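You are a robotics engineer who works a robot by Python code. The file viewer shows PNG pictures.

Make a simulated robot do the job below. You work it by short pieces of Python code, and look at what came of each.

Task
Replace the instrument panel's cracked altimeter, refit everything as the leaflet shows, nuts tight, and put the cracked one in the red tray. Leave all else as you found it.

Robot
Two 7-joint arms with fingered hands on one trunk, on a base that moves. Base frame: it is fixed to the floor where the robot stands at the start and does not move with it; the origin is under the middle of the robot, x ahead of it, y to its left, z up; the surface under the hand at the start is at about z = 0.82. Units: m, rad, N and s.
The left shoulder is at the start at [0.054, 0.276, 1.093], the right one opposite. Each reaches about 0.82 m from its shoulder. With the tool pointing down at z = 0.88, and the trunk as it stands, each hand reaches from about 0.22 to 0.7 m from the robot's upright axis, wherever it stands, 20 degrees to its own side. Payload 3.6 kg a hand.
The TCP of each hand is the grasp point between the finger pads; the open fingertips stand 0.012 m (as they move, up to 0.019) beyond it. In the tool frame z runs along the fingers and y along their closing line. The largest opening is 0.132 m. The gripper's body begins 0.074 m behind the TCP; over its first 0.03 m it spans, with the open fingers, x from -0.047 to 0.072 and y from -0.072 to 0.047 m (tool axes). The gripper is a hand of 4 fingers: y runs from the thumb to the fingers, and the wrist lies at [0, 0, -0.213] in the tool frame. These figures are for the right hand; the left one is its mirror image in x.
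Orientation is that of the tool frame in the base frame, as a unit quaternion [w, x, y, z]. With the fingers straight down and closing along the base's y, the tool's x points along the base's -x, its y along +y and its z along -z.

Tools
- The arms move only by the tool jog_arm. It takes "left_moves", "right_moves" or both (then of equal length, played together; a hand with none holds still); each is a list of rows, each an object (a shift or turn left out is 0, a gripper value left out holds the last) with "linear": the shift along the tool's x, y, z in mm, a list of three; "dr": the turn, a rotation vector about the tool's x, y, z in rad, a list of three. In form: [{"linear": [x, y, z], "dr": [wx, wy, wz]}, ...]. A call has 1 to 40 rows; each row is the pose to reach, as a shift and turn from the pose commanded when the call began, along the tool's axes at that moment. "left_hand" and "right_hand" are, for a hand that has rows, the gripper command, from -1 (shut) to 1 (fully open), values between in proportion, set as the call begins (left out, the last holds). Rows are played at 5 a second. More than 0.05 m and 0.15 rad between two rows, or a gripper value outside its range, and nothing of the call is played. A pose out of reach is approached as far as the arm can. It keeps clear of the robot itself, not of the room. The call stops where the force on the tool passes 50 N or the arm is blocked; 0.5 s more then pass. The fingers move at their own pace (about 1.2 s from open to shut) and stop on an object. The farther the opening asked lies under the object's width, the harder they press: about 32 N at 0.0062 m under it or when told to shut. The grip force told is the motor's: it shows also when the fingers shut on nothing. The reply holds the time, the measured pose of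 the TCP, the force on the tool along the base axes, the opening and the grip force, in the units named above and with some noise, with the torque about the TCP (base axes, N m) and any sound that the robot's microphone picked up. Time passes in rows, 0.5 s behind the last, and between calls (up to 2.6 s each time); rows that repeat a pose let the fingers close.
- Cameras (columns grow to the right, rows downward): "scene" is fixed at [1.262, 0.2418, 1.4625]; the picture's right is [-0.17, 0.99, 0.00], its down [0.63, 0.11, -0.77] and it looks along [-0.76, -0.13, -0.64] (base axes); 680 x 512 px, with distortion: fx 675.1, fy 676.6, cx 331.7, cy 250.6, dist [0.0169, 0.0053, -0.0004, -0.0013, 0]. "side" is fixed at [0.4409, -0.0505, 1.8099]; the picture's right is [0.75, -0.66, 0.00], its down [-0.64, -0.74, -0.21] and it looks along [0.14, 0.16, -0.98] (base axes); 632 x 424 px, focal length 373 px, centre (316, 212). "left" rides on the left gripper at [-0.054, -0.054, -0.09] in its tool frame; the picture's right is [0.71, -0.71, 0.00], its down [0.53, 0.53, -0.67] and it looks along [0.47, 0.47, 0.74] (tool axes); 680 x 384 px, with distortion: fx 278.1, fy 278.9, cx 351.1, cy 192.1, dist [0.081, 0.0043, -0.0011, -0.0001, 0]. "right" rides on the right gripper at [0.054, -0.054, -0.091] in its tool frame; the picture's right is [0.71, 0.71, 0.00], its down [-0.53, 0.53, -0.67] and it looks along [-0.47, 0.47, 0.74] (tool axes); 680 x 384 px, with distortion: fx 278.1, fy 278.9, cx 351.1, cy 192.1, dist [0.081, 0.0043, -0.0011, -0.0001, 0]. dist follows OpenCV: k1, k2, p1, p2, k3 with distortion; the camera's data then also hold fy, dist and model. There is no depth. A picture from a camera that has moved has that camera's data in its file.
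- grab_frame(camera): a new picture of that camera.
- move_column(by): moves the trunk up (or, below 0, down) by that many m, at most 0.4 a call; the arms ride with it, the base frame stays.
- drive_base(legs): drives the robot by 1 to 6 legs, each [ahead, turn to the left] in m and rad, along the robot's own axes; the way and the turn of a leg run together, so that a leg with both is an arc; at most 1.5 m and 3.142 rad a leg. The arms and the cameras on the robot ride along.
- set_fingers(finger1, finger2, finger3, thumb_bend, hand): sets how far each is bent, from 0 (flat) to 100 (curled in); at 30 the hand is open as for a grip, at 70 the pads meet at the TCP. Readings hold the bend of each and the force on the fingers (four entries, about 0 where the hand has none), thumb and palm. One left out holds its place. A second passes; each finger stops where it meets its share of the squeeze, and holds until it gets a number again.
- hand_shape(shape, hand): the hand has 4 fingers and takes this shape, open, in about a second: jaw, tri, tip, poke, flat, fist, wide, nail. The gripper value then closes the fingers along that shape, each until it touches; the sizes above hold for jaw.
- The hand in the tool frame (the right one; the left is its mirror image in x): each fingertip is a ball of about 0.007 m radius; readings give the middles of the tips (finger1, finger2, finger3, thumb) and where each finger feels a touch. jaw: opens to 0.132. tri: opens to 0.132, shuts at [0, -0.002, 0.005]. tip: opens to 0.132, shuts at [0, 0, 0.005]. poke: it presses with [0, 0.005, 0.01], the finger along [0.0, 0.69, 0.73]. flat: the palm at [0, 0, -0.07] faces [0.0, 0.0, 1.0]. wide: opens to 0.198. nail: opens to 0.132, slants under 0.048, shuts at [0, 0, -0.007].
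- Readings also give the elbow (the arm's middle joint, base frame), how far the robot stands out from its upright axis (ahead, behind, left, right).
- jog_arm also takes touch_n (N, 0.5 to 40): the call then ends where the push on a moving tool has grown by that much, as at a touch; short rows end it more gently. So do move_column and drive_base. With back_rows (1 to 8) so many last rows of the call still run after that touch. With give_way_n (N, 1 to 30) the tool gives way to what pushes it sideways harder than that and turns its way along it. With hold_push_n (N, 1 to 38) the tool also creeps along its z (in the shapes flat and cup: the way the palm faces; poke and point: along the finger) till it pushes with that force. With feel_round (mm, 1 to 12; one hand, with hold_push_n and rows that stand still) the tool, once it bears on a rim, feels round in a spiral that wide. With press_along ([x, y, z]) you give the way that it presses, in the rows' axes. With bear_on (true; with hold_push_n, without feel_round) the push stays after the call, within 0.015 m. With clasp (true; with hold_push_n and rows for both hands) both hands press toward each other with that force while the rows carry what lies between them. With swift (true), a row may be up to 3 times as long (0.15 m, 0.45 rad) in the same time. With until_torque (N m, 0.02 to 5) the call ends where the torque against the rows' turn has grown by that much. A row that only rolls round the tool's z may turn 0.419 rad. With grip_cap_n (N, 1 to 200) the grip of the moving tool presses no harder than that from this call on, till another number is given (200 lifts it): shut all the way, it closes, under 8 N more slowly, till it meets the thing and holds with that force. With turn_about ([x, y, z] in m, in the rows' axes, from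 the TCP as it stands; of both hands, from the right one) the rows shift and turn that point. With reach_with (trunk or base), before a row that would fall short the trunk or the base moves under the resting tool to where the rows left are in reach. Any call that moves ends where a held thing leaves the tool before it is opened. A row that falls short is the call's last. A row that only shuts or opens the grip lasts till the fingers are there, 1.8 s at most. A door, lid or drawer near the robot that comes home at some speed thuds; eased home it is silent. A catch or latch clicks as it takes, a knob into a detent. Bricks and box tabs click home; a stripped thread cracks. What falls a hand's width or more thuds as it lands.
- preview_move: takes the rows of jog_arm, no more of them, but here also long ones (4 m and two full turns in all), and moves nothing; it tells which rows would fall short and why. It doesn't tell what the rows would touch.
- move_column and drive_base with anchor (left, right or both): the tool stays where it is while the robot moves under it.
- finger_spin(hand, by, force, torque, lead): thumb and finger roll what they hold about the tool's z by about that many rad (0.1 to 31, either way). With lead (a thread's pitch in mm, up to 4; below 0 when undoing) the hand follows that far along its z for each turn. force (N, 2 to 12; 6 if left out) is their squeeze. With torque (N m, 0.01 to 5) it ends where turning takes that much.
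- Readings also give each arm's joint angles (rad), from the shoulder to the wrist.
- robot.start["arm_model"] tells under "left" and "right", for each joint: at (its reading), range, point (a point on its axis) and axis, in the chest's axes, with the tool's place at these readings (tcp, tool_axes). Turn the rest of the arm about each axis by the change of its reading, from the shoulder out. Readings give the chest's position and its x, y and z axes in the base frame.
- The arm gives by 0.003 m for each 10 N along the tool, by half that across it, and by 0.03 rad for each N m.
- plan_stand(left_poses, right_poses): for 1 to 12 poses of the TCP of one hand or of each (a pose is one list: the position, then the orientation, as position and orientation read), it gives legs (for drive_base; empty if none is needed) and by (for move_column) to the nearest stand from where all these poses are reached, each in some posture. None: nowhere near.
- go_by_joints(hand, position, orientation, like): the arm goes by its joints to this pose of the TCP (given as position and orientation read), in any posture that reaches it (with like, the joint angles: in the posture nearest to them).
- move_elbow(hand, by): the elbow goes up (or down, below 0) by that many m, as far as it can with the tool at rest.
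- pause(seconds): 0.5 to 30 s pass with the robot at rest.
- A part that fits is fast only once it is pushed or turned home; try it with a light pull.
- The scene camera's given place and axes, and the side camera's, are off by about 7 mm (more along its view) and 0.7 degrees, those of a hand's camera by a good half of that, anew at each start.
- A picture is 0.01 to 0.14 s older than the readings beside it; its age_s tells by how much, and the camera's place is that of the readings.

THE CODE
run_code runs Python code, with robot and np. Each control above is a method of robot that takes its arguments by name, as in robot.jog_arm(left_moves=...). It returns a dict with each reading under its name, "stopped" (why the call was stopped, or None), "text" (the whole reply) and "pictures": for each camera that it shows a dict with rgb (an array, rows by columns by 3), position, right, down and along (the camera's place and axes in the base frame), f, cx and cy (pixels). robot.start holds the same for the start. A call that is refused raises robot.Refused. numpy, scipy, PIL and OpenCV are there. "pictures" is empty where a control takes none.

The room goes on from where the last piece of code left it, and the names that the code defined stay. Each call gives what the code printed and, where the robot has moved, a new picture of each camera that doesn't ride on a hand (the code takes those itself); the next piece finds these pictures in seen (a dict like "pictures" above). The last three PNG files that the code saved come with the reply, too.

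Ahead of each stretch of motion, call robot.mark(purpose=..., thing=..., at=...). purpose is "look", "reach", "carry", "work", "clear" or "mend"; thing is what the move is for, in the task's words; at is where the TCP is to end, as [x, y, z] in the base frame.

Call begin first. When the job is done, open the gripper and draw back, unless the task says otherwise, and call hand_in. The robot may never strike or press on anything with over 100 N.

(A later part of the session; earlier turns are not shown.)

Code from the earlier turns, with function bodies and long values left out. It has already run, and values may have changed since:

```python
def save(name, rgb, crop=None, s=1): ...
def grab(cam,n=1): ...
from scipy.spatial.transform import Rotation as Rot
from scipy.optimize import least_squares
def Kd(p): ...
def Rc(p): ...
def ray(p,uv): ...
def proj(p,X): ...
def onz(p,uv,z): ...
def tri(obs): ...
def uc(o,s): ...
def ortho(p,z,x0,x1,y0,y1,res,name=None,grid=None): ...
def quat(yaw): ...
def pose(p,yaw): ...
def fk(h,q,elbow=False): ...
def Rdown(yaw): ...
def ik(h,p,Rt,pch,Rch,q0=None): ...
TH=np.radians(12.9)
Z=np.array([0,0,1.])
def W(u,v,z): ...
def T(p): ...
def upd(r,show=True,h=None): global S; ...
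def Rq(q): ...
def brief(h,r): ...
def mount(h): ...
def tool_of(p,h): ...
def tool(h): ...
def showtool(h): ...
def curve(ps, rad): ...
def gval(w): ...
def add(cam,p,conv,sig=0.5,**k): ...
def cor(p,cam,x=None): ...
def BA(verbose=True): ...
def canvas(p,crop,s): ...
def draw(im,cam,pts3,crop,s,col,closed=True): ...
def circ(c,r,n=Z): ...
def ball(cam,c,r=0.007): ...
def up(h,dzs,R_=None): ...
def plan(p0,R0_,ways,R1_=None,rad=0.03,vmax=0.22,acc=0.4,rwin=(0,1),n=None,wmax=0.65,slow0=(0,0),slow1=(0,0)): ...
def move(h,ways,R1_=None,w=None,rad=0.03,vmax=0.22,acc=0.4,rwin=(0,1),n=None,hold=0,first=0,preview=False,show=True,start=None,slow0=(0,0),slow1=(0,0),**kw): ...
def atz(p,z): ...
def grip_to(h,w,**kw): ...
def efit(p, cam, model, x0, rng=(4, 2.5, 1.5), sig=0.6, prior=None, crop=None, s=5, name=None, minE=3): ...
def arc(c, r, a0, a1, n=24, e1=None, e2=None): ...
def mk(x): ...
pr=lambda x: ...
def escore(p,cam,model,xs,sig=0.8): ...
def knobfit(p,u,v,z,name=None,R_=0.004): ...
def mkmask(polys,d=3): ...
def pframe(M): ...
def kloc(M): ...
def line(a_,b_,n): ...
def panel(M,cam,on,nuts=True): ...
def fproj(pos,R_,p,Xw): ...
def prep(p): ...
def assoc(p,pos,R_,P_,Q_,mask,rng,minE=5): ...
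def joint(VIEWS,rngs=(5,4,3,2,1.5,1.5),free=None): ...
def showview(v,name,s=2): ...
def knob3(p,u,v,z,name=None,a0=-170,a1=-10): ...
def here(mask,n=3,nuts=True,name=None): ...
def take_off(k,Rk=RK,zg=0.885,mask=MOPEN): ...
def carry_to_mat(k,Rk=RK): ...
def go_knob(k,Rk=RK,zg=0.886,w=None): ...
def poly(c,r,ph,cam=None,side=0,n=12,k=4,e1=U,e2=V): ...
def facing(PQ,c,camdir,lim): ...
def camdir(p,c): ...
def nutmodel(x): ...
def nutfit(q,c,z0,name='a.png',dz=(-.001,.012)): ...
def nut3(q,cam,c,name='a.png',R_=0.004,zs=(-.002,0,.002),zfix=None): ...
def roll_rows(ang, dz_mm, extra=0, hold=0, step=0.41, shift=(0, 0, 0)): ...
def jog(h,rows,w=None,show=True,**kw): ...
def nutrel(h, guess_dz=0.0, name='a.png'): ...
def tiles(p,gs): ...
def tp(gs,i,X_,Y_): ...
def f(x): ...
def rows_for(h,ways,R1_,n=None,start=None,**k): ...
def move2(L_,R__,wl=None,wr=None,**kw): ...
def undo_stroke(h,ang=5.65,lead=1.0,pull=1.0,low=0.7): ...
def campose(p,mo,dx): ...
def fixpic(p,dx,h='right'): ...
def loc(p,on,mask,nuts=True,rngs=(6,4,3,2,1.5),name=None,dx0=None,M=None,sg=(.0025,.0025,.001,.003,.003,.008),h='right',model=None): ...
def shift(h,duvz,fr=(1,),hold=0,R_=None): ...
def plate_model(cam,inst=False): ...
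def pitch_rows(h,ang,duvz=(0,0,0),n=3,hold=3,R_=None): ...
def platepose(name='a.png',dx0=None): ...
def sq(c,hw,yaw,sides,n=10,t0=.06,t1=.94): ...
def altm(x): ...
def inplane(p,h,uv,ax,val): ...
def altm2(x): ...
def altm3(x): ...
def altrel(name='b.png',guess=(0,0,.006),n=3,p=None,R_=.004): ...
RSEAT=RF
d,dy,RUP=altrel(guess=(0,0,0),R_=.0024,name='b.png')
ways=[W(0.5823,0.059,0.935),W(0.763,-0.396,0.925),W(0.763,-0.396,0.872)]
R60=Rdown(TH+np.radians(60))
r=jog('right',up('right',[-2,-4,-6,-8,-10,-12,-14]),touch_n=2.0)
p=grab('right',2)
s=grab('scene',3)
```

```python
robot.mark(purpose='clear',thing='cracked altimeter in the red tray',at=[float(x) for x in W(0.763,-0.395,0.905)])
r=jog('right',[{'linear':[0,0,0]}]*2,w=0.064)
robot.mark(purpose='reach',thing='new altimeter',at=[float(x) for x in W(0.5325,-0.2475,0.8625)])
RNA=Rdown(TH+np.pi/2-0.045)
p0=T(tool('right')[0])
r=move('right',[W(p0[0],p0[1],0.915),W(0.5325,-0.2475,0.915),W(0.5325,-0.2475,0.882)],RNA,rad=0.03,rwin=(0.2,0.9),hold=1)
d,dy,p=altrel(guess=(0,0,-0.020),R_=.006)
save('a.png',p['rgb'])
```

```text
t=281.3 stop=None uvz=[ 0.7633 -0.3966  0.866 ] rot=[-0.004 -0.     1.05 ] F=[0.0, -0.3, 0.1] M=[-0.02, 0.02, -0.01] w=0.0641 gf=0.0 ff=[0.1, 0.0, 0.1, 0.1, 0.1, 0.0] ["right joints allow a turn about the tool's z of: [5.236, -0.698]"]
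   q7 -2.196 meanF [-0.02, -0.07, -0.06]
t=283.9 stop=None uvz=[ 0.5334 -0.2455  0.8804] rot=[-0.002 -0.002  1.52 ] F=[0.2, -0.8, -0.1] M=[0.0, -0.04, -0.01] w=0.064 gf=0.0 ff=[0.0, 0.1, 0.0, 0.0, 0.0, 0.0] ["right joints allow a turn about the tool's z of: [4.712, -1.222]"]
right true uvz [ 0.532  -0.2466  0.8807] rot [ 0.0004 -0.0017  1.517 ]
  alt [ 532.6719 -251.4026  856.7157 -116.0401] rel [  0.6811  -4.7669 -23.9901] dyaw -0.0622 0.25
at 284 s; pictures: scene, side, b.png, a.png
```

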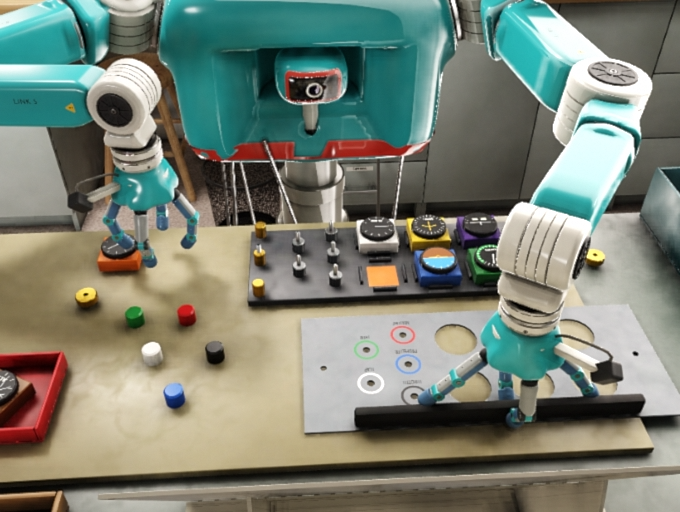

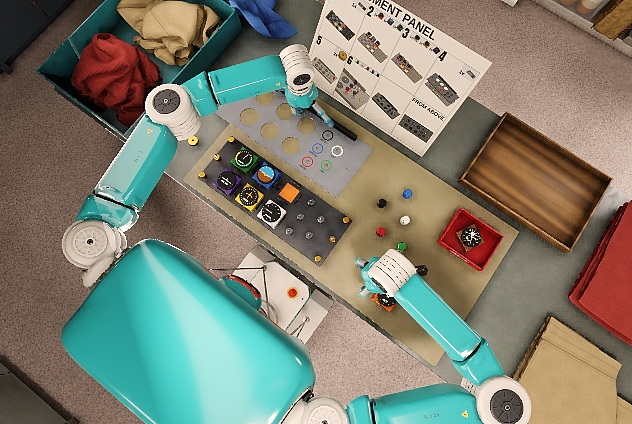

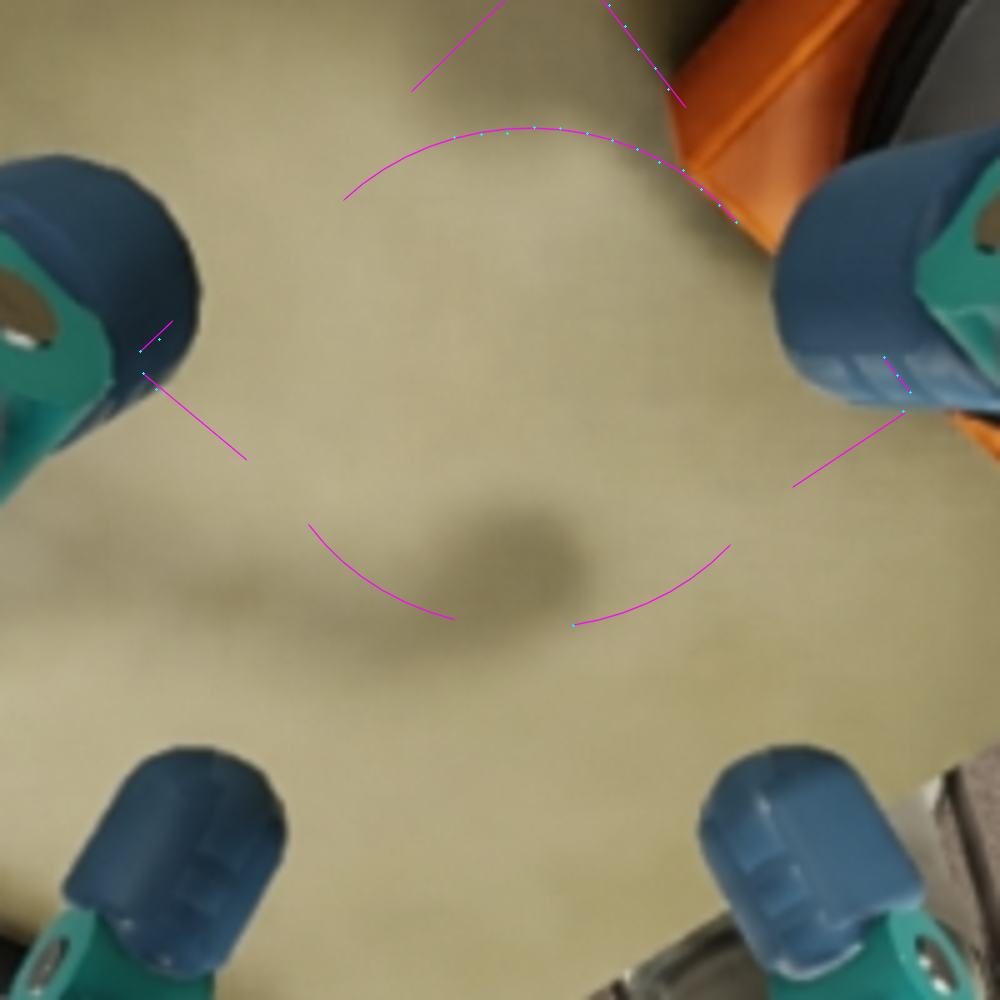

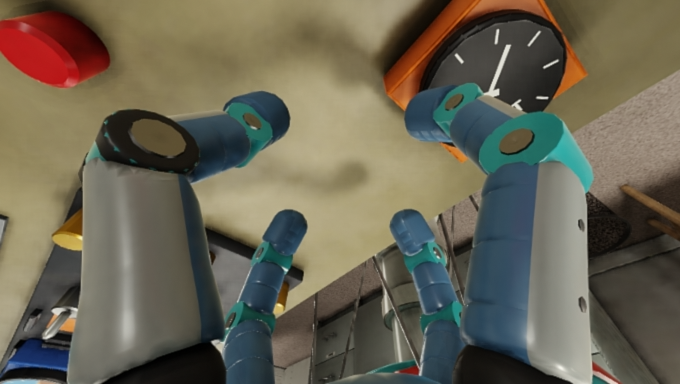

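```python
print(r['text'][-700:])
s=grab('scene',3); save('a.png',s['rgb'],crop=(40,180,280,340),s=4)
sd=grab('side',3); save('b.png',sd['rgb'],crop=(320,200,480,360),s=5)
p=grab('right',3); save('c.png',p['rgb'],crop=(360,0,620,200),s=4)
```

```text
_width: 0.064
right_grip_force: 0.0
right_shape: jaw
right_bend: [51.0, 51.0, 50.0, 50.0]
right_finger forces: [0.0, 0.1, 0.0, 0.0, 0.0, 0.0]
right_fingertips: [[0.0371, 0.0, 0.0048], [0.0001, 0.0377, 0.0053], [-0.0388, -0.0005, 0.0052], [0.0001, -0.0379, 0.0052]]
right_joint angles: [1.269, 1.124, -1.051, 2.274, 1.587, -1.62, -1.686]
right_elbow: [0.5615, -0.4134, 1.0781]
right joints allow a turn about the tool's z of: [4.712, -1.222]
trunk travel left (down, up): [-0.346, 0.329]
robot x, y, heading: [0.1791, 0.0127, 0.22]
stands out: [0.695, 0.255, 0.417, 0.561]
chest position: [0.1952, 0.0173, 1.0721]
chest axes: [[0.974, 0.2171, -0.0647], [-0.2176, 0.976, 0.0], [0.0631, 0.0141, 0.9979]]
at 284 s; pictures: a.png, b.png, c.png
```

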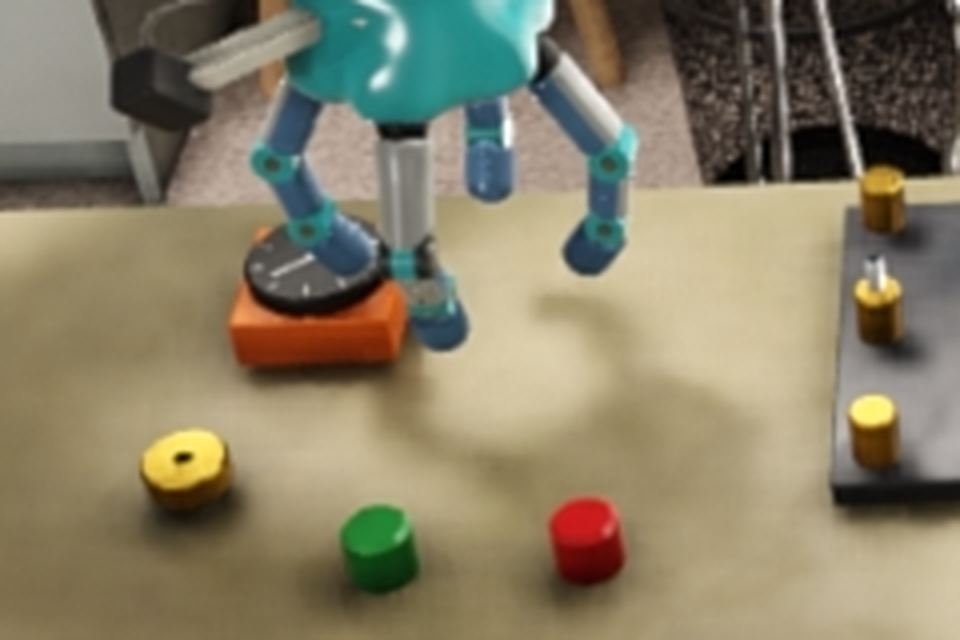

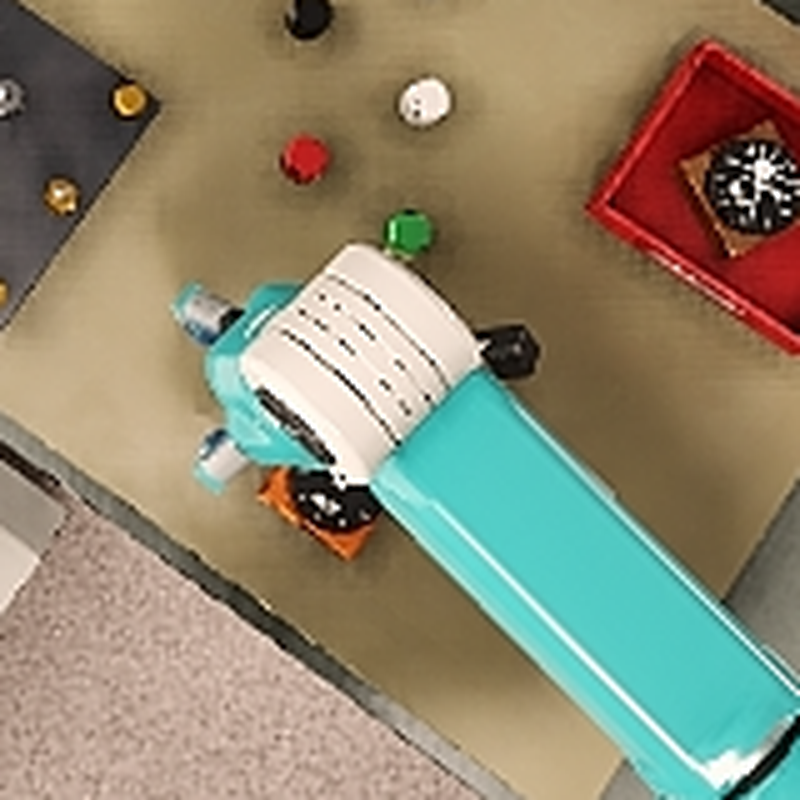

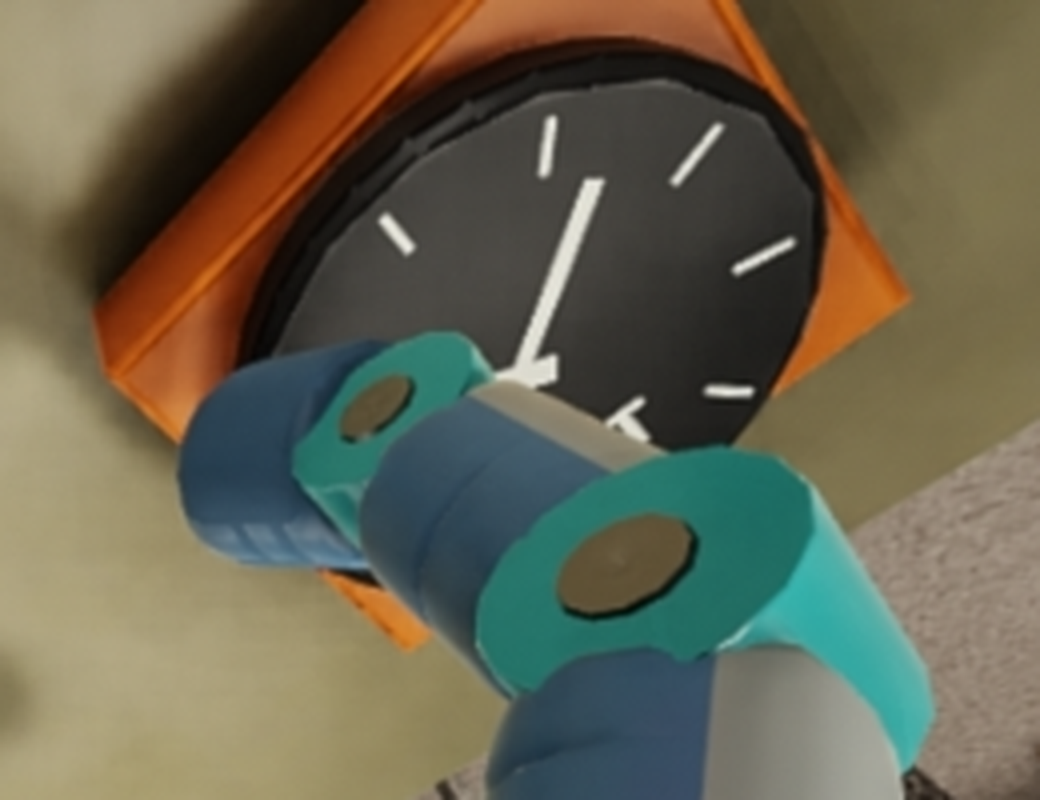

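```python
c_=cor(p,'right'); zb=0.862-0.00815
pts=[(360+112/4-.5,375/4-.5),(360+910/4-.5,298/4-.5),(360+410/4-.5,650/4-.5)]
cs=[T(onz(c_,np.array(q),zb)) for q in pts]
for c in cs: print(c)
print(np.linalg.norm(cs[0]-cs[2]),np.linalg.norm(cs[1]-cs[2]),np.linalg.norm(cs[0]-cs[1]))
cen=(cs[0]+cs[1])/2; e=cs[0]-cs[2]; print(cen,np.arctan2(e[1],e[0])); e=cs[2]-cs[1]; print(np.arctan2(e[1],e[0])-np.pi/2)
def altm4(x):
    c=W(*x[:3]); hw,dh,rb=.0271,.00815,.0246; cb=c-Z*dh; a0=np.degrees(x[3])
    return sq(cb,hw,x[3],[0],14,.35,.97)+sq(cb,hw,x[3],[3],14,.03,.65)+sq(cb,hw,x[3],[1],5,.03,.2)+sq(cb,hw,x[3],[1],5,.75,.97)+sq(cb,hw,x[3],[2],8,.7,.97)
x,e=efit(p,'right',altm4,(cen[0],cen[1],.862,-0.02),rng=(4,3,2,1.5),name='c.png',crop=(360,0,620,200),s=4); print(x,e)
sc_=cor(s,'scene')
for q in [(40+232/4-.5,180+325/4-.5),(40+402/4-.5,180+320/4-.5)]: print(T(onz(sc_,np.array(q),zb)))
```

```text
[ 0.5382 -0.2775  0.8538]
[ 0.486  -0.331   0.8538]
[ 0.4854 -0.278   0.8538]
0.05271289927175489 0.052995163198694364 0.07468939294684092
[ 0.5121 -0.3042  0.8538] 0.00945452361549566
0.010999461521060239
[ 0.5111 -0.3041  0.8605  0.0091] 0.2558065771248387
[ 0.542  -0.3279  0.8538]
[ 0.5426 -0.2702  0.8538]
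at 284 s; pictures: c.png
```

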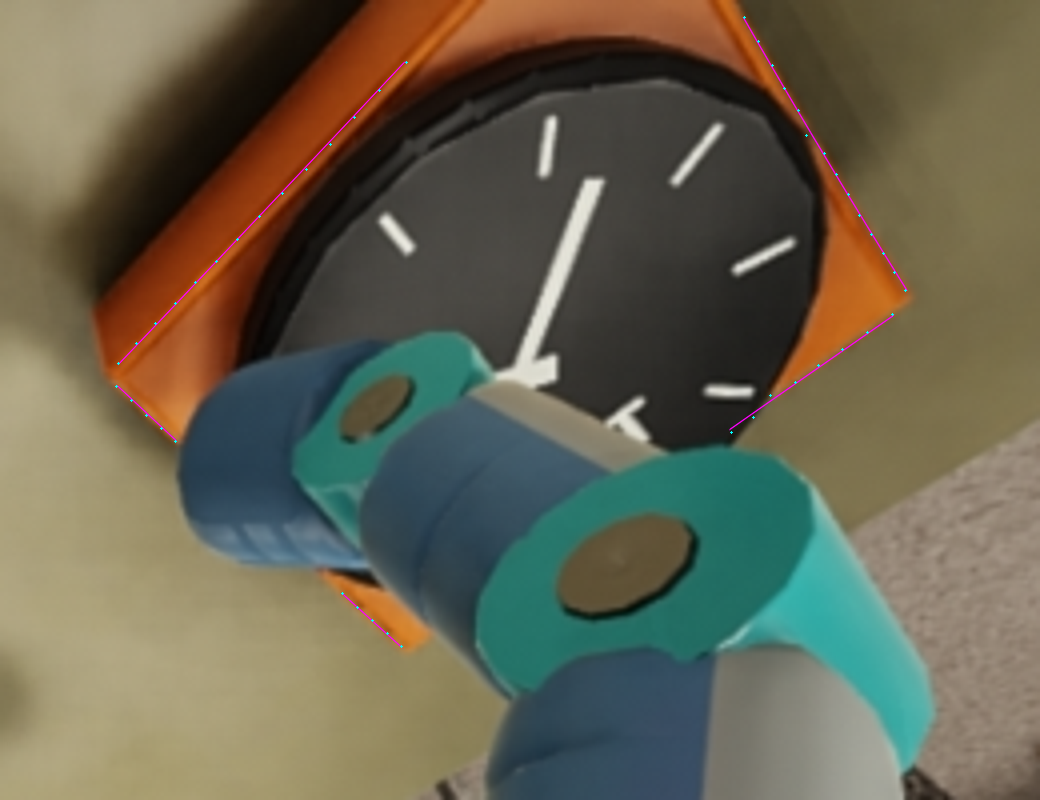

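```python
robot.mark(purpose='reach',thing='new altimeter',at=[float(x) for x in W(0.5115,-0.304,0.8625)])
RNA=Rdown(TH+np.pi/2+0.01)
r=move('right',[W(0.522,-0.276,0.886),W(0.5115,-0.304,0.884),W(0.5115,-0.304,0.873)],RNA,rad=0.01,vmax=0.12,hold=1)
d,dy,p=altrel(guess=(0,0,-0.011),R_=.005)
save('a.png',p['rgb'])
```

```text
t=285.4 stop=None uvz=[ 0.5125 -0.306   0.8729] rot=[ 0.    -0.002  1.587] F=[0.6, 0.9, -0.2] M=[-0.01, 0.0, 0.02] w=0.064 gf=0.0 ff=[0.1, 0.0, 0.0, 0.0, 0.0, 0.1] ["right joints allow a turn about the tool's z of: [4.887, -1.047]"]
right true uvz [ 0.512  -0.3055  0.8722] rot [ 0.0018 -0.001   1.5862]
  alt [ 511.0747 -304.3846  859.3861   -0.0778] rel [ -0.9256   1.1489 -12.8186] dyaw -0.0155 0.2
at 285 s; pictures: scene, side, b.png, a.png
```

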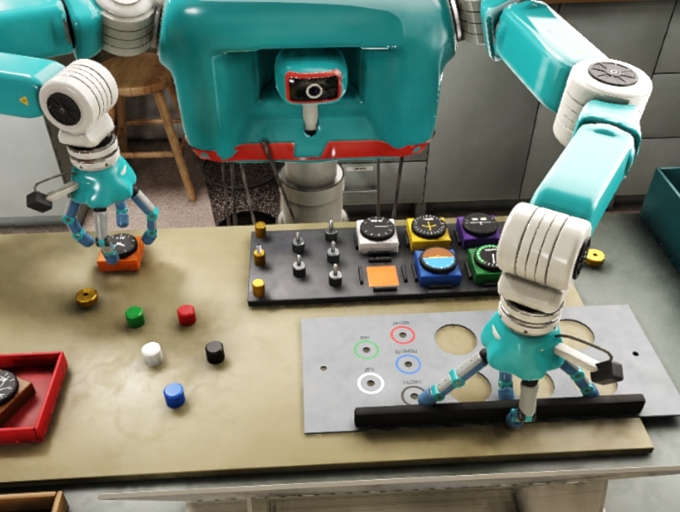

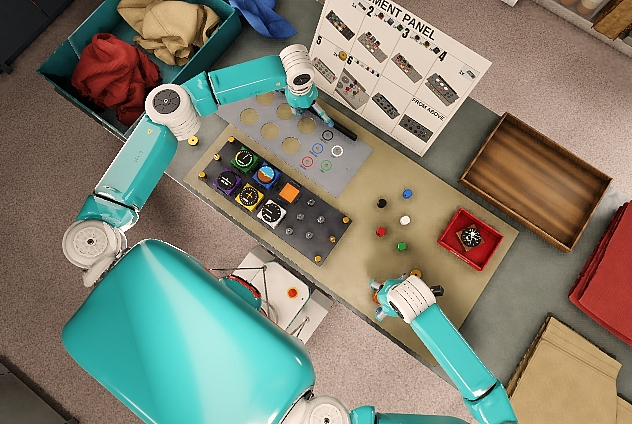

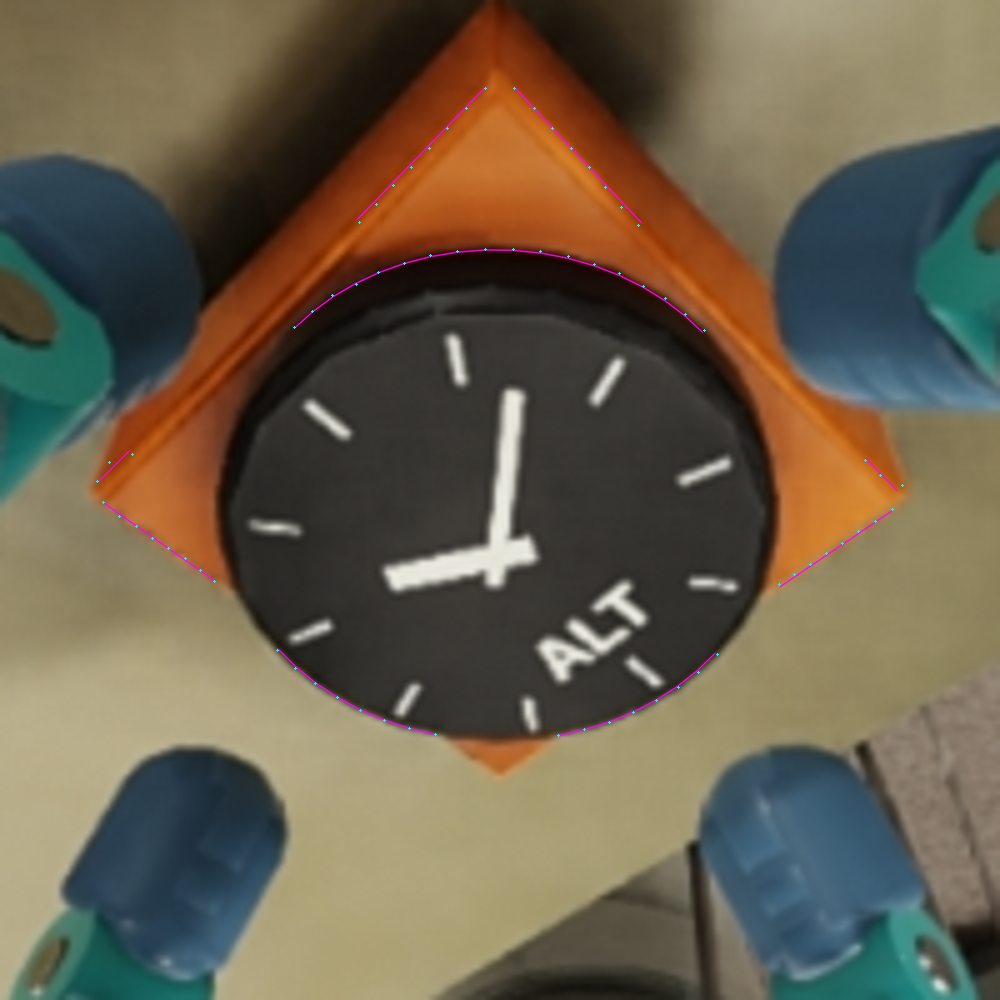

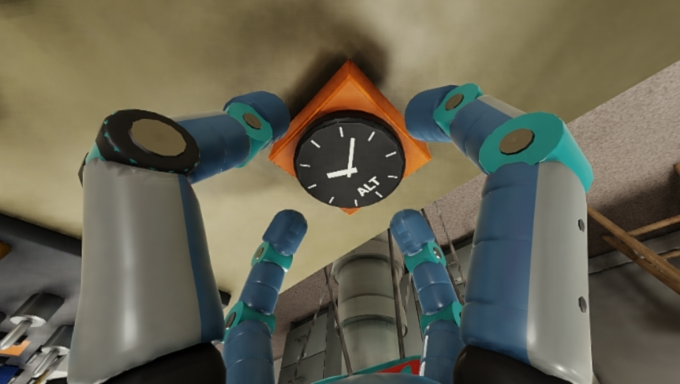

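```python
d0,dy0,_=altrel(guess=(0,0,0),p=RUP,name='c.png')
d1,dy1,_=altrel(guess=(0,0,0),p=RSEAT,name='b.png')
print(T(tool_of(RUP,'right')[0]),T(tool_of(RSEAT,'right')[0]))
save('a.png',np.vstack([RUP['rgb'],RSEAT['rgb']]))
```

```text
alt [581.6863  59.9182 917.5625  23.2231] rel [-0.5919  0.709   0.8976] dyaw 0.0185 0.3
  alt [582.6161  60.854  874.9737  -9.4661] rel [-0.5454  1.0627  0.3263] dyaw -0.0112 0.18
[0.5823 0.0592 0.9167] [0.5832 0.0598 0.8746]
at 285 s; pictures: c.png, b.png, a.png
```

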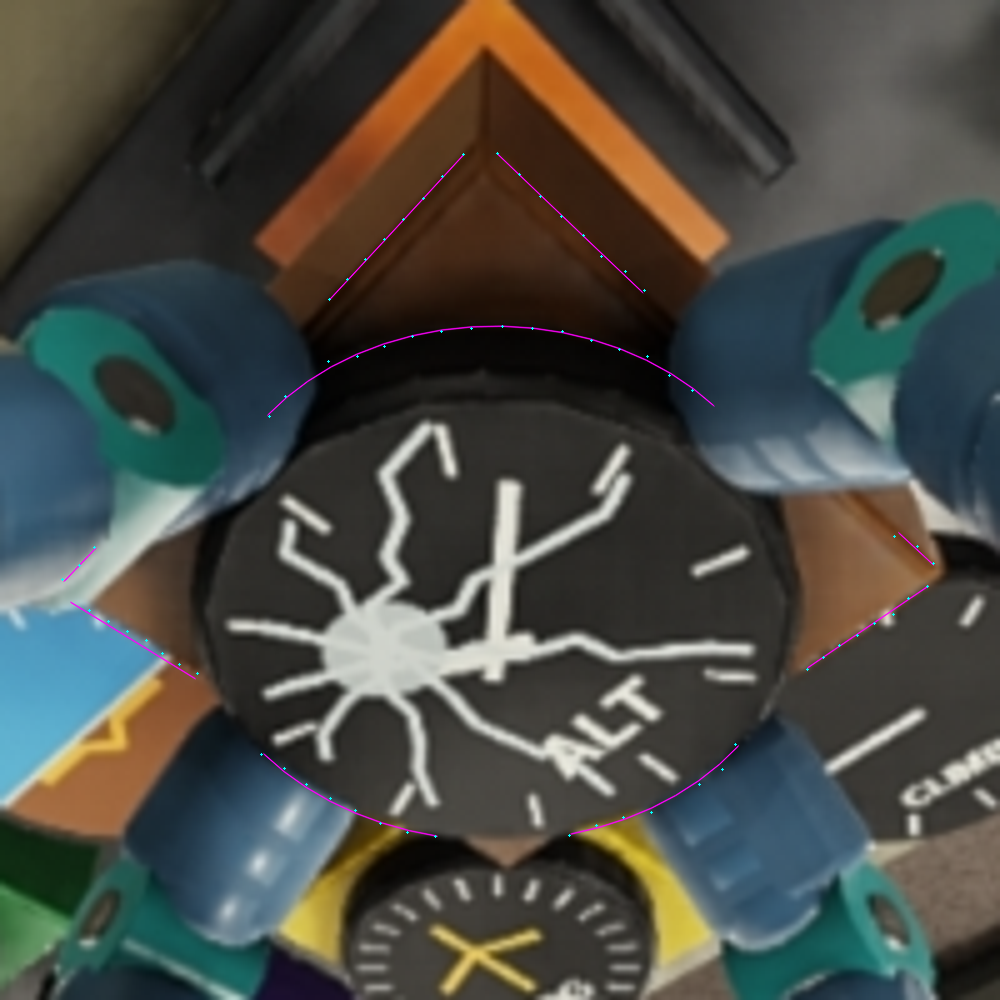

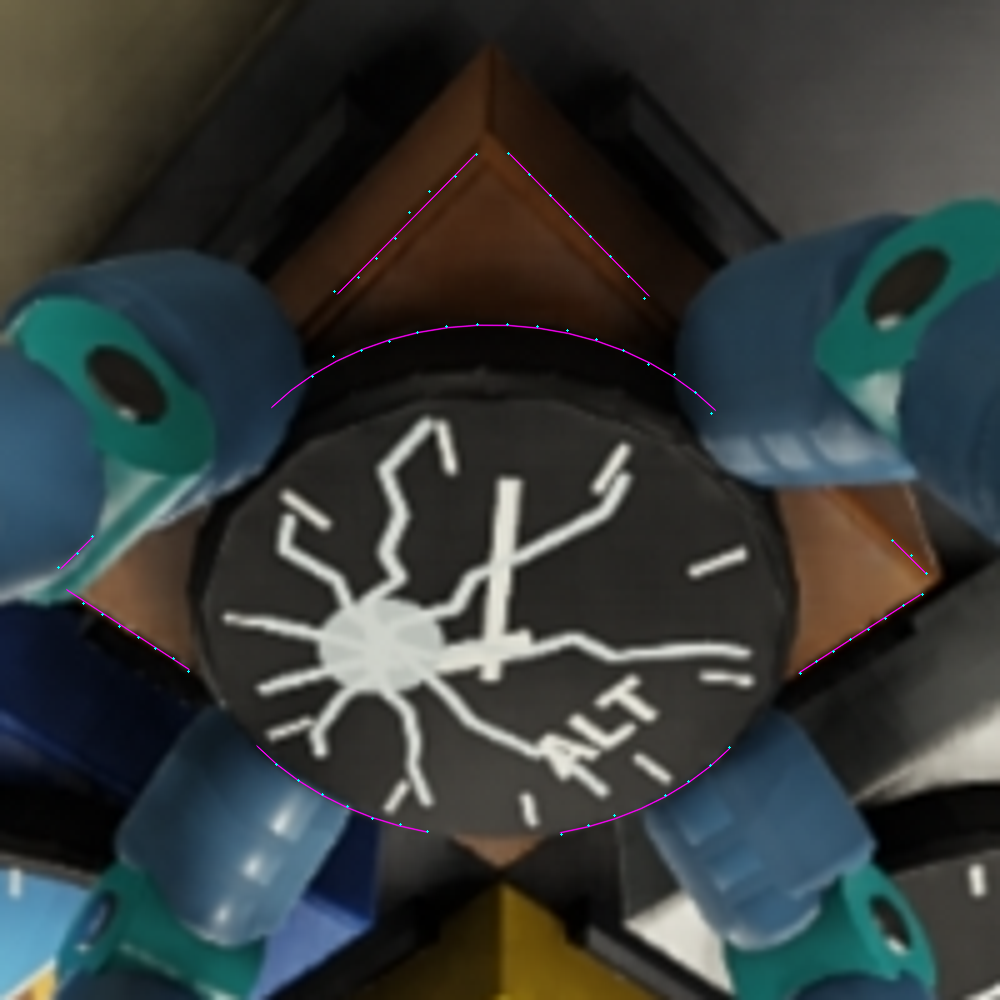

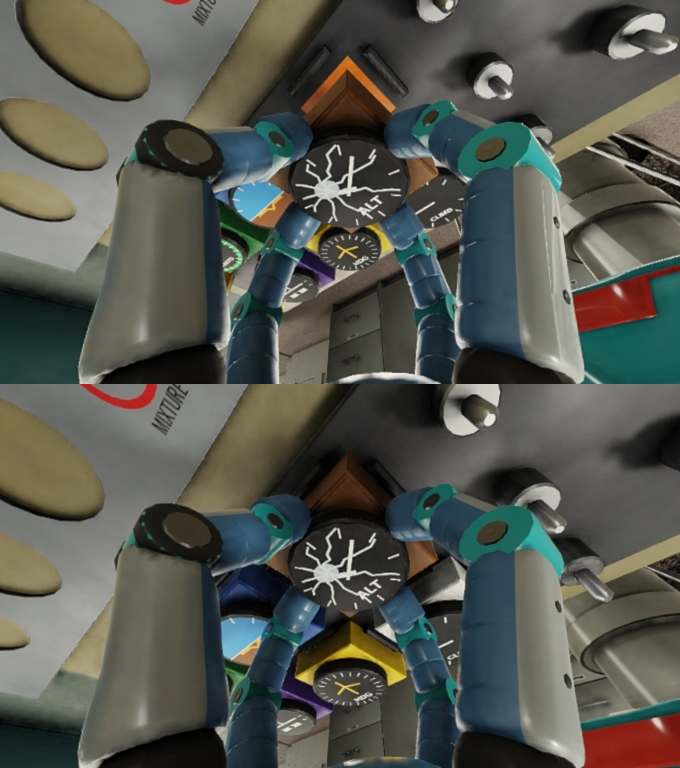

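```python
Rt=tool('right')[1]; dd=Rt.T@W(-0.4,0.2,-11.8)
rows=[{'linear':[float(x) for x in dd*f],'dr':[0,0,float(0.012*f)]} for f in (0.35,0.8,1,1)]
r=jog('right',rows)
d,dy,p=altrel(guess=(0,0,-0.001),R_=.003)
r=jog('right',[{'linear':[0,0,0]}]*4,w=0.0)
print(r['right_fingertips'],r.get('right_touch'))
d,dy,p=altrel(guess=(0,0,-0.001),R_=.003)
```

```text
t=286.3 stop=None uvz=[ 0.512  -0.3054  0.861 ] rot=[0.002 0.    1.577] F=[-0.7, 0.2, -0.1] M=[0.01, -0.01, 0.0] w=0.064 gf=0.1 ff=[0.1, 0.1, 0.0, 0.1, 0.0, 0.1] ["right joints allow a turn about the tool's z of: [4.887, -1.047]"]
   q7 -1.874 meanF None
  alt [ 511.4331 -304.1697  859.1369   -1.4558] rel [-0.2123 -0.2935 -1.4183] dyaw -0.007 0.15
t=287.9 stop=None uvz=[ 0.512  -0.3056  0.8611] rot=[0.002 0.002 1.577] F=[0.4, -0.2, -0.2] M=[-0.04, 0.0, -0.01] w=0.0467 gf=31.8 ff=[28.4, 26.1, 26.7, 0.1, 31.7, 0.0] ["right joints allow a turn about the tool's z of: [4.887, -1.047]"]
   q7 -1.874 meanF [-0.07, 0.08, 0.2]
[[0.0304, -0.0004, 0.0047], [0.0001, 0.0271, 0.0047], [-0.0255, -0.0001, 0.0046], [0.0001, -0.0289, 0.004]] [[0.0286, 0.0002, 0.0093], [-0.0006, 0.0261, 0.0099], [-0.0248, -0.0007, 0.0076], [0.0012, -0.0259, 0.0038]]
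  alt [ 512.3056 -304.6015  859.8725   17.1564] rel [ 0.7016 -0.5699 -0.8596] dyaw 0.0117 0.23
at 288 s; pictures: scene, side, b.png
```

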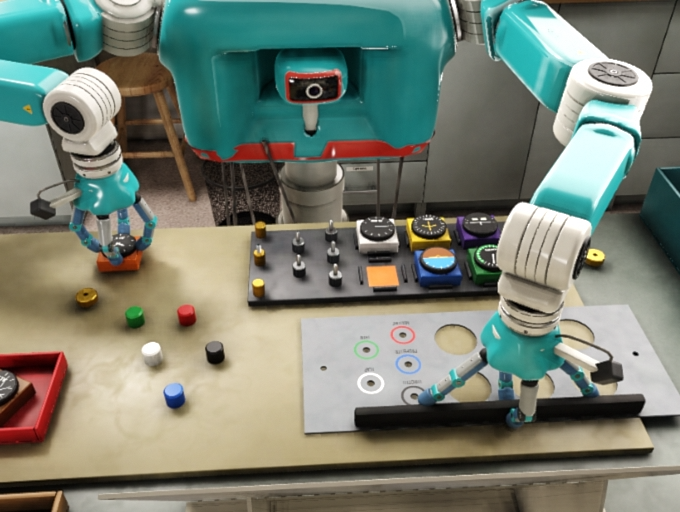

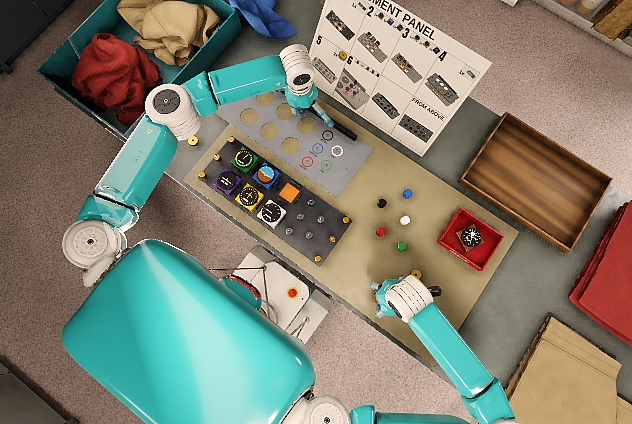

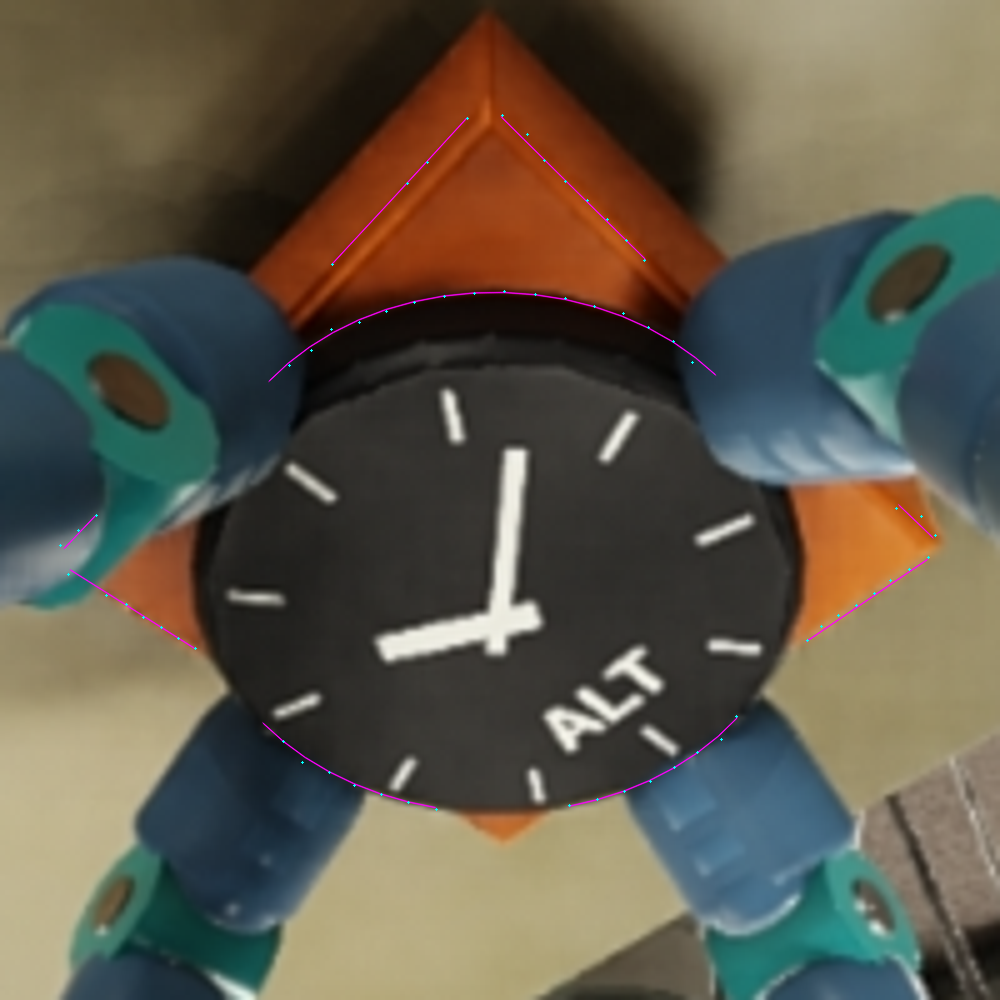

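```python
robot.mark(purpose='carry',thing='new altimeter into its cradle',at=[float(x) for x in W(0.5820,0.0605,0.873)])
RC=Rdown(TH+np.pi/2+0.003)
r=move('right',[W(0.512,-0.305,0.935),W(0.582,0.0605,0.935),W(0.582,0.0605,0.905)],RC,rad=0.035,slow0=(0.01,0.05),slow1=(0.012,0.05),hold=1)
d,dy,p=altrel(guess=(0,0,-0.001),R_=.003)
print(r['right_fingertips'],r.get('right_touch'))
save('a.png',p['rgb'],crop=(200,0,500,260),s=4); RN1=p
s=grab('scene',3); save('c.png',s['rgb'],crop=(300,180,500,330),s=5)
```

```text
t=291.3 stop=None uvz=[0.583  0.0599 0.9065] rot=[0.002 0.002 1.577] F=[0.7, -0.4, -1.1] M=[0.0, 0.01, 0.0] w=0.0458 gf=32.1 ff=[26.7, 29.2, 24.7, 0.0, 27.5, 0.1] ["right joints allow a turn about the tool's z of: [4.538, -1.222]"]
right true uvz [0.5819 0.0598 0.9065] rot [0.0033 0.0015 1.5768]
  alt [579.6879  57.3184 903.5043  50.4528] rel [-2.1907 -2.5229 -3.0421] dyaw 0.0444 0.31
[[0.0304, -0.0004, 0.0047], [0.0004, 0.0262, 0.004], [-0.0239, -0.0001, 0.0042], [-0.0006, -0.0244, 0.0029]] [[0.0301, 0.001, 0.0122], [0.001, 0.0237, 0.0084], [-0.0239, -0.0007, 0.0111], [0.0003, -0.0269, 0.0092]]
at 291 s; pictures: scene, side, b.png, a.png, c.png
```

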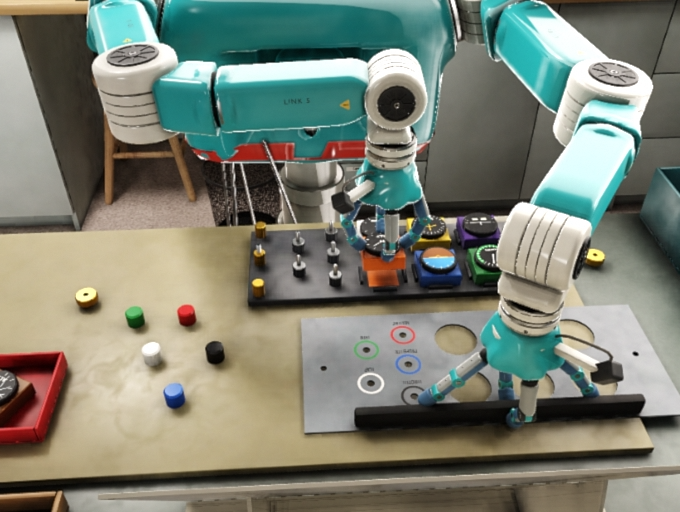

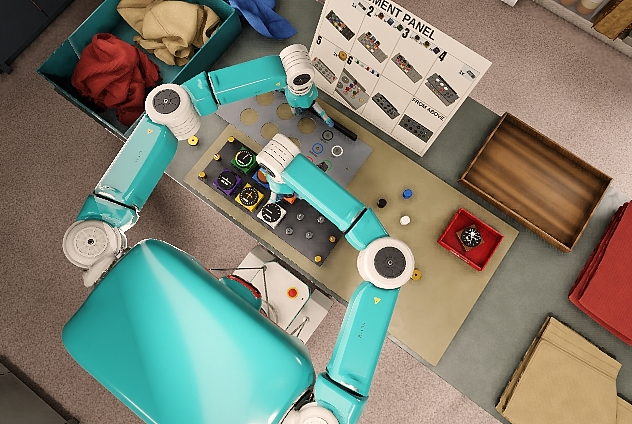

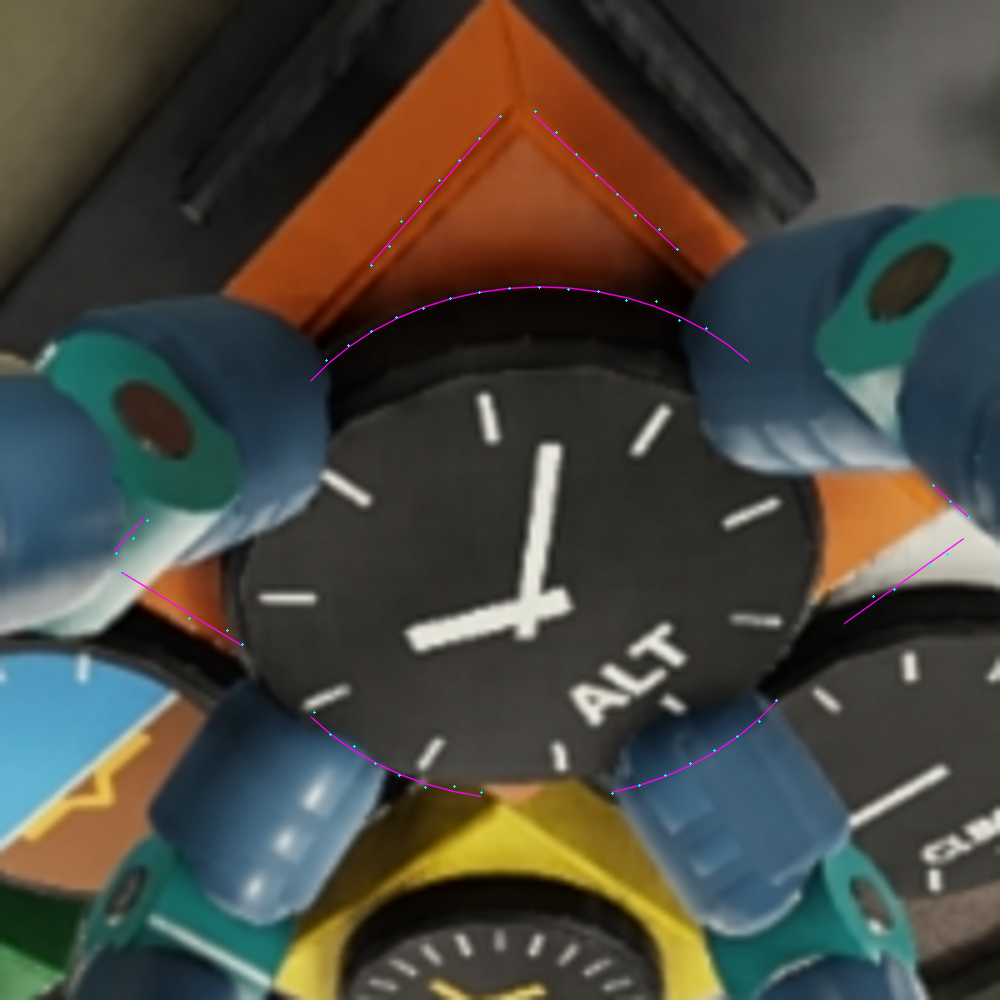

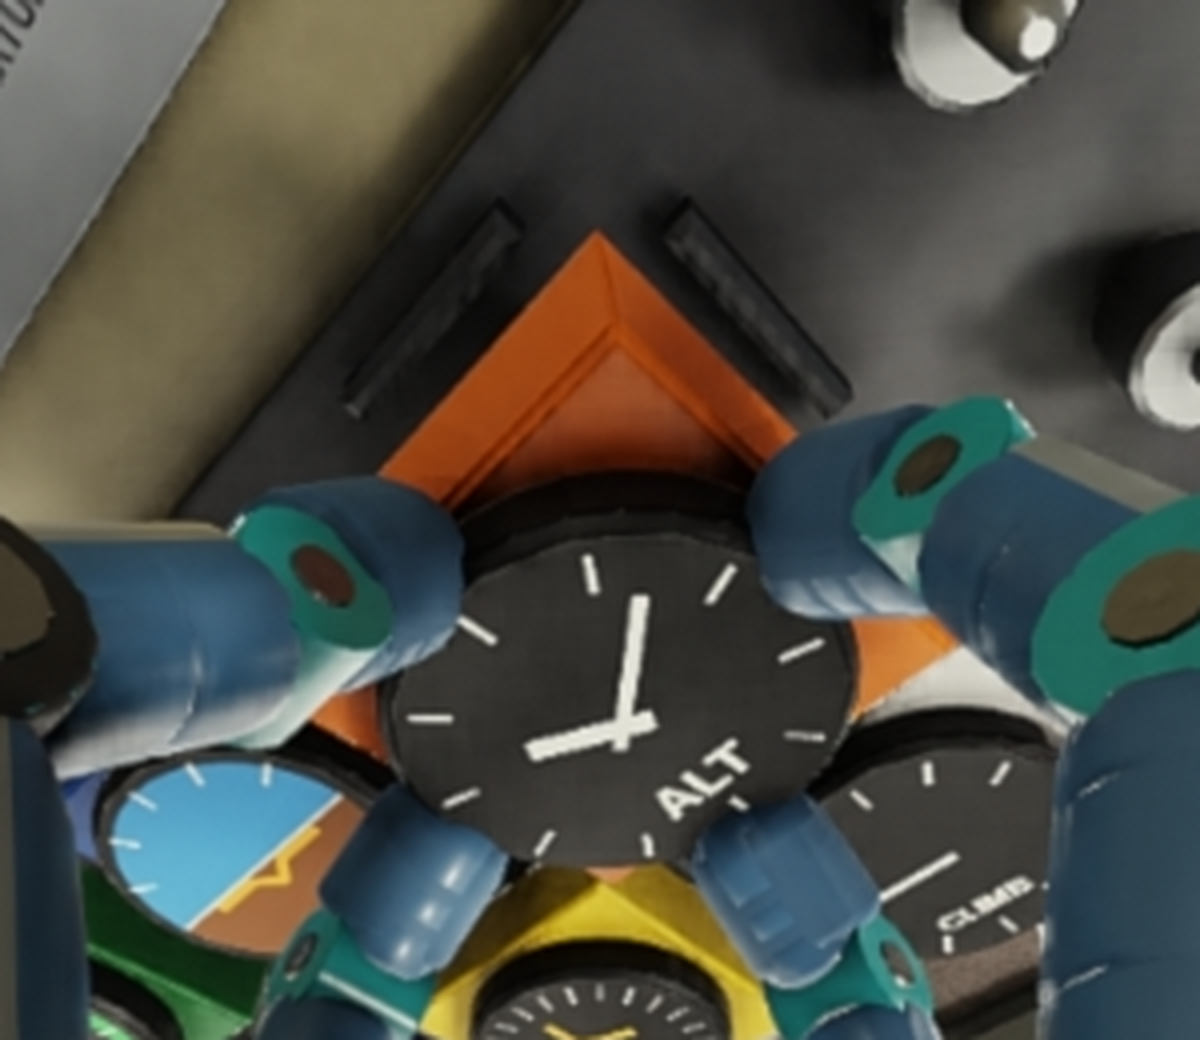

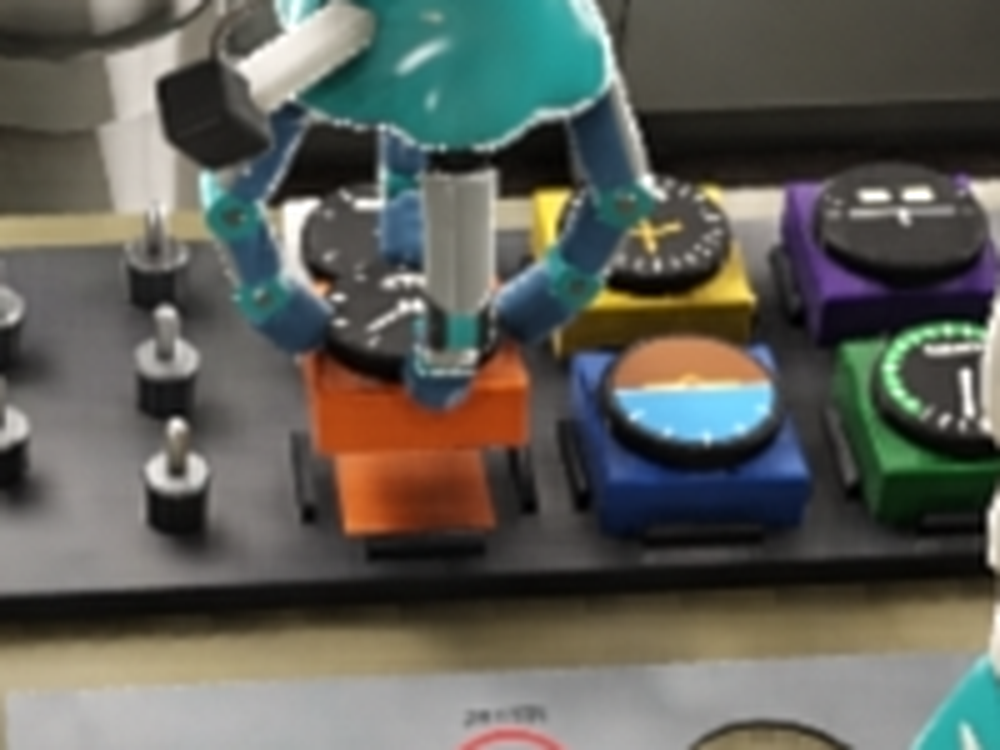

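```python
def c5(q): return np.array([250+q[0]/5-.5,60+q[1]/5-.5])
flat=[(452,416),(619,437),(725,530),(735,648),(659,741),(536,785),(403,774),(297,707),(255,598),(311,482)]
now=[(489,418),(652,430),(752,513),(756,621),None,(559,756),(431,754),(327,697),(287,598),(347,487)]
pt,Rt=tool_of(RN1,'right'); c_=cor(RN1,'right')
# flat picture had the same camera-in-hand geometry: treat it as seen from this pose
cen0=pt+W(0.7,-0.57,-0.86)/1000
P0=np.array([onz(c_,c5(q),cen0[2]+0.0003) for q in flat])-cen0
print(np.round(np.linalg.norm(P0[:,:2]-P0[:,:2].mean(0),axis=1)*1000,2),T(P0.mean(0))*1000)
Pc=np.array([onz(c_,c5(q),cen0[2]-.00815) for q in [(490,118),(503,841)]])-cen0; print([T(a)*1000 for a in Pc])
PP=np.vstack([P0[[i for i in range(10) if now[i]]],Pc]); UV=np.array([c5(q) for q in now if q]+[c5((521,103)),c5((515,803))])
def f(x): return (proj(c_,cen0+W(*x[:3])+Rot.from_rotvec(W(*x[3:])).apply(PP))-UV).ravel()
so=least_squares(f,np.zeros(6),x_scale=[.001]*3+[.03]*3); print(so.x[:3]*1000,so.x[3:],np.abs(so.fun).max())
p2=grab('right',3); print(np.abs(p2['rgb'][60:260,250:450].astype(float)-RN1['rgb'][60:260,250:450]).mean())
save('b.png',p2['rgb'],crop=(250,40,450,240),s=5)
```

```text
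[19.95 20.   20.   19.92 19.72 19.71 20.05 20.08 19.96 19.83] [-0.6196  0.2459  0.3   ]
[array([ 26.3906, -26.0501,  -8.15  ]), array([-26.875 ,  26.2408,  -8.15  ])]
[-1.2751 -2.1637 -1.0505] [ 0.0019 -0.1177 -0.0071] 1.7711898896157408
1.851175
at 291 s; pictures: b.png
```

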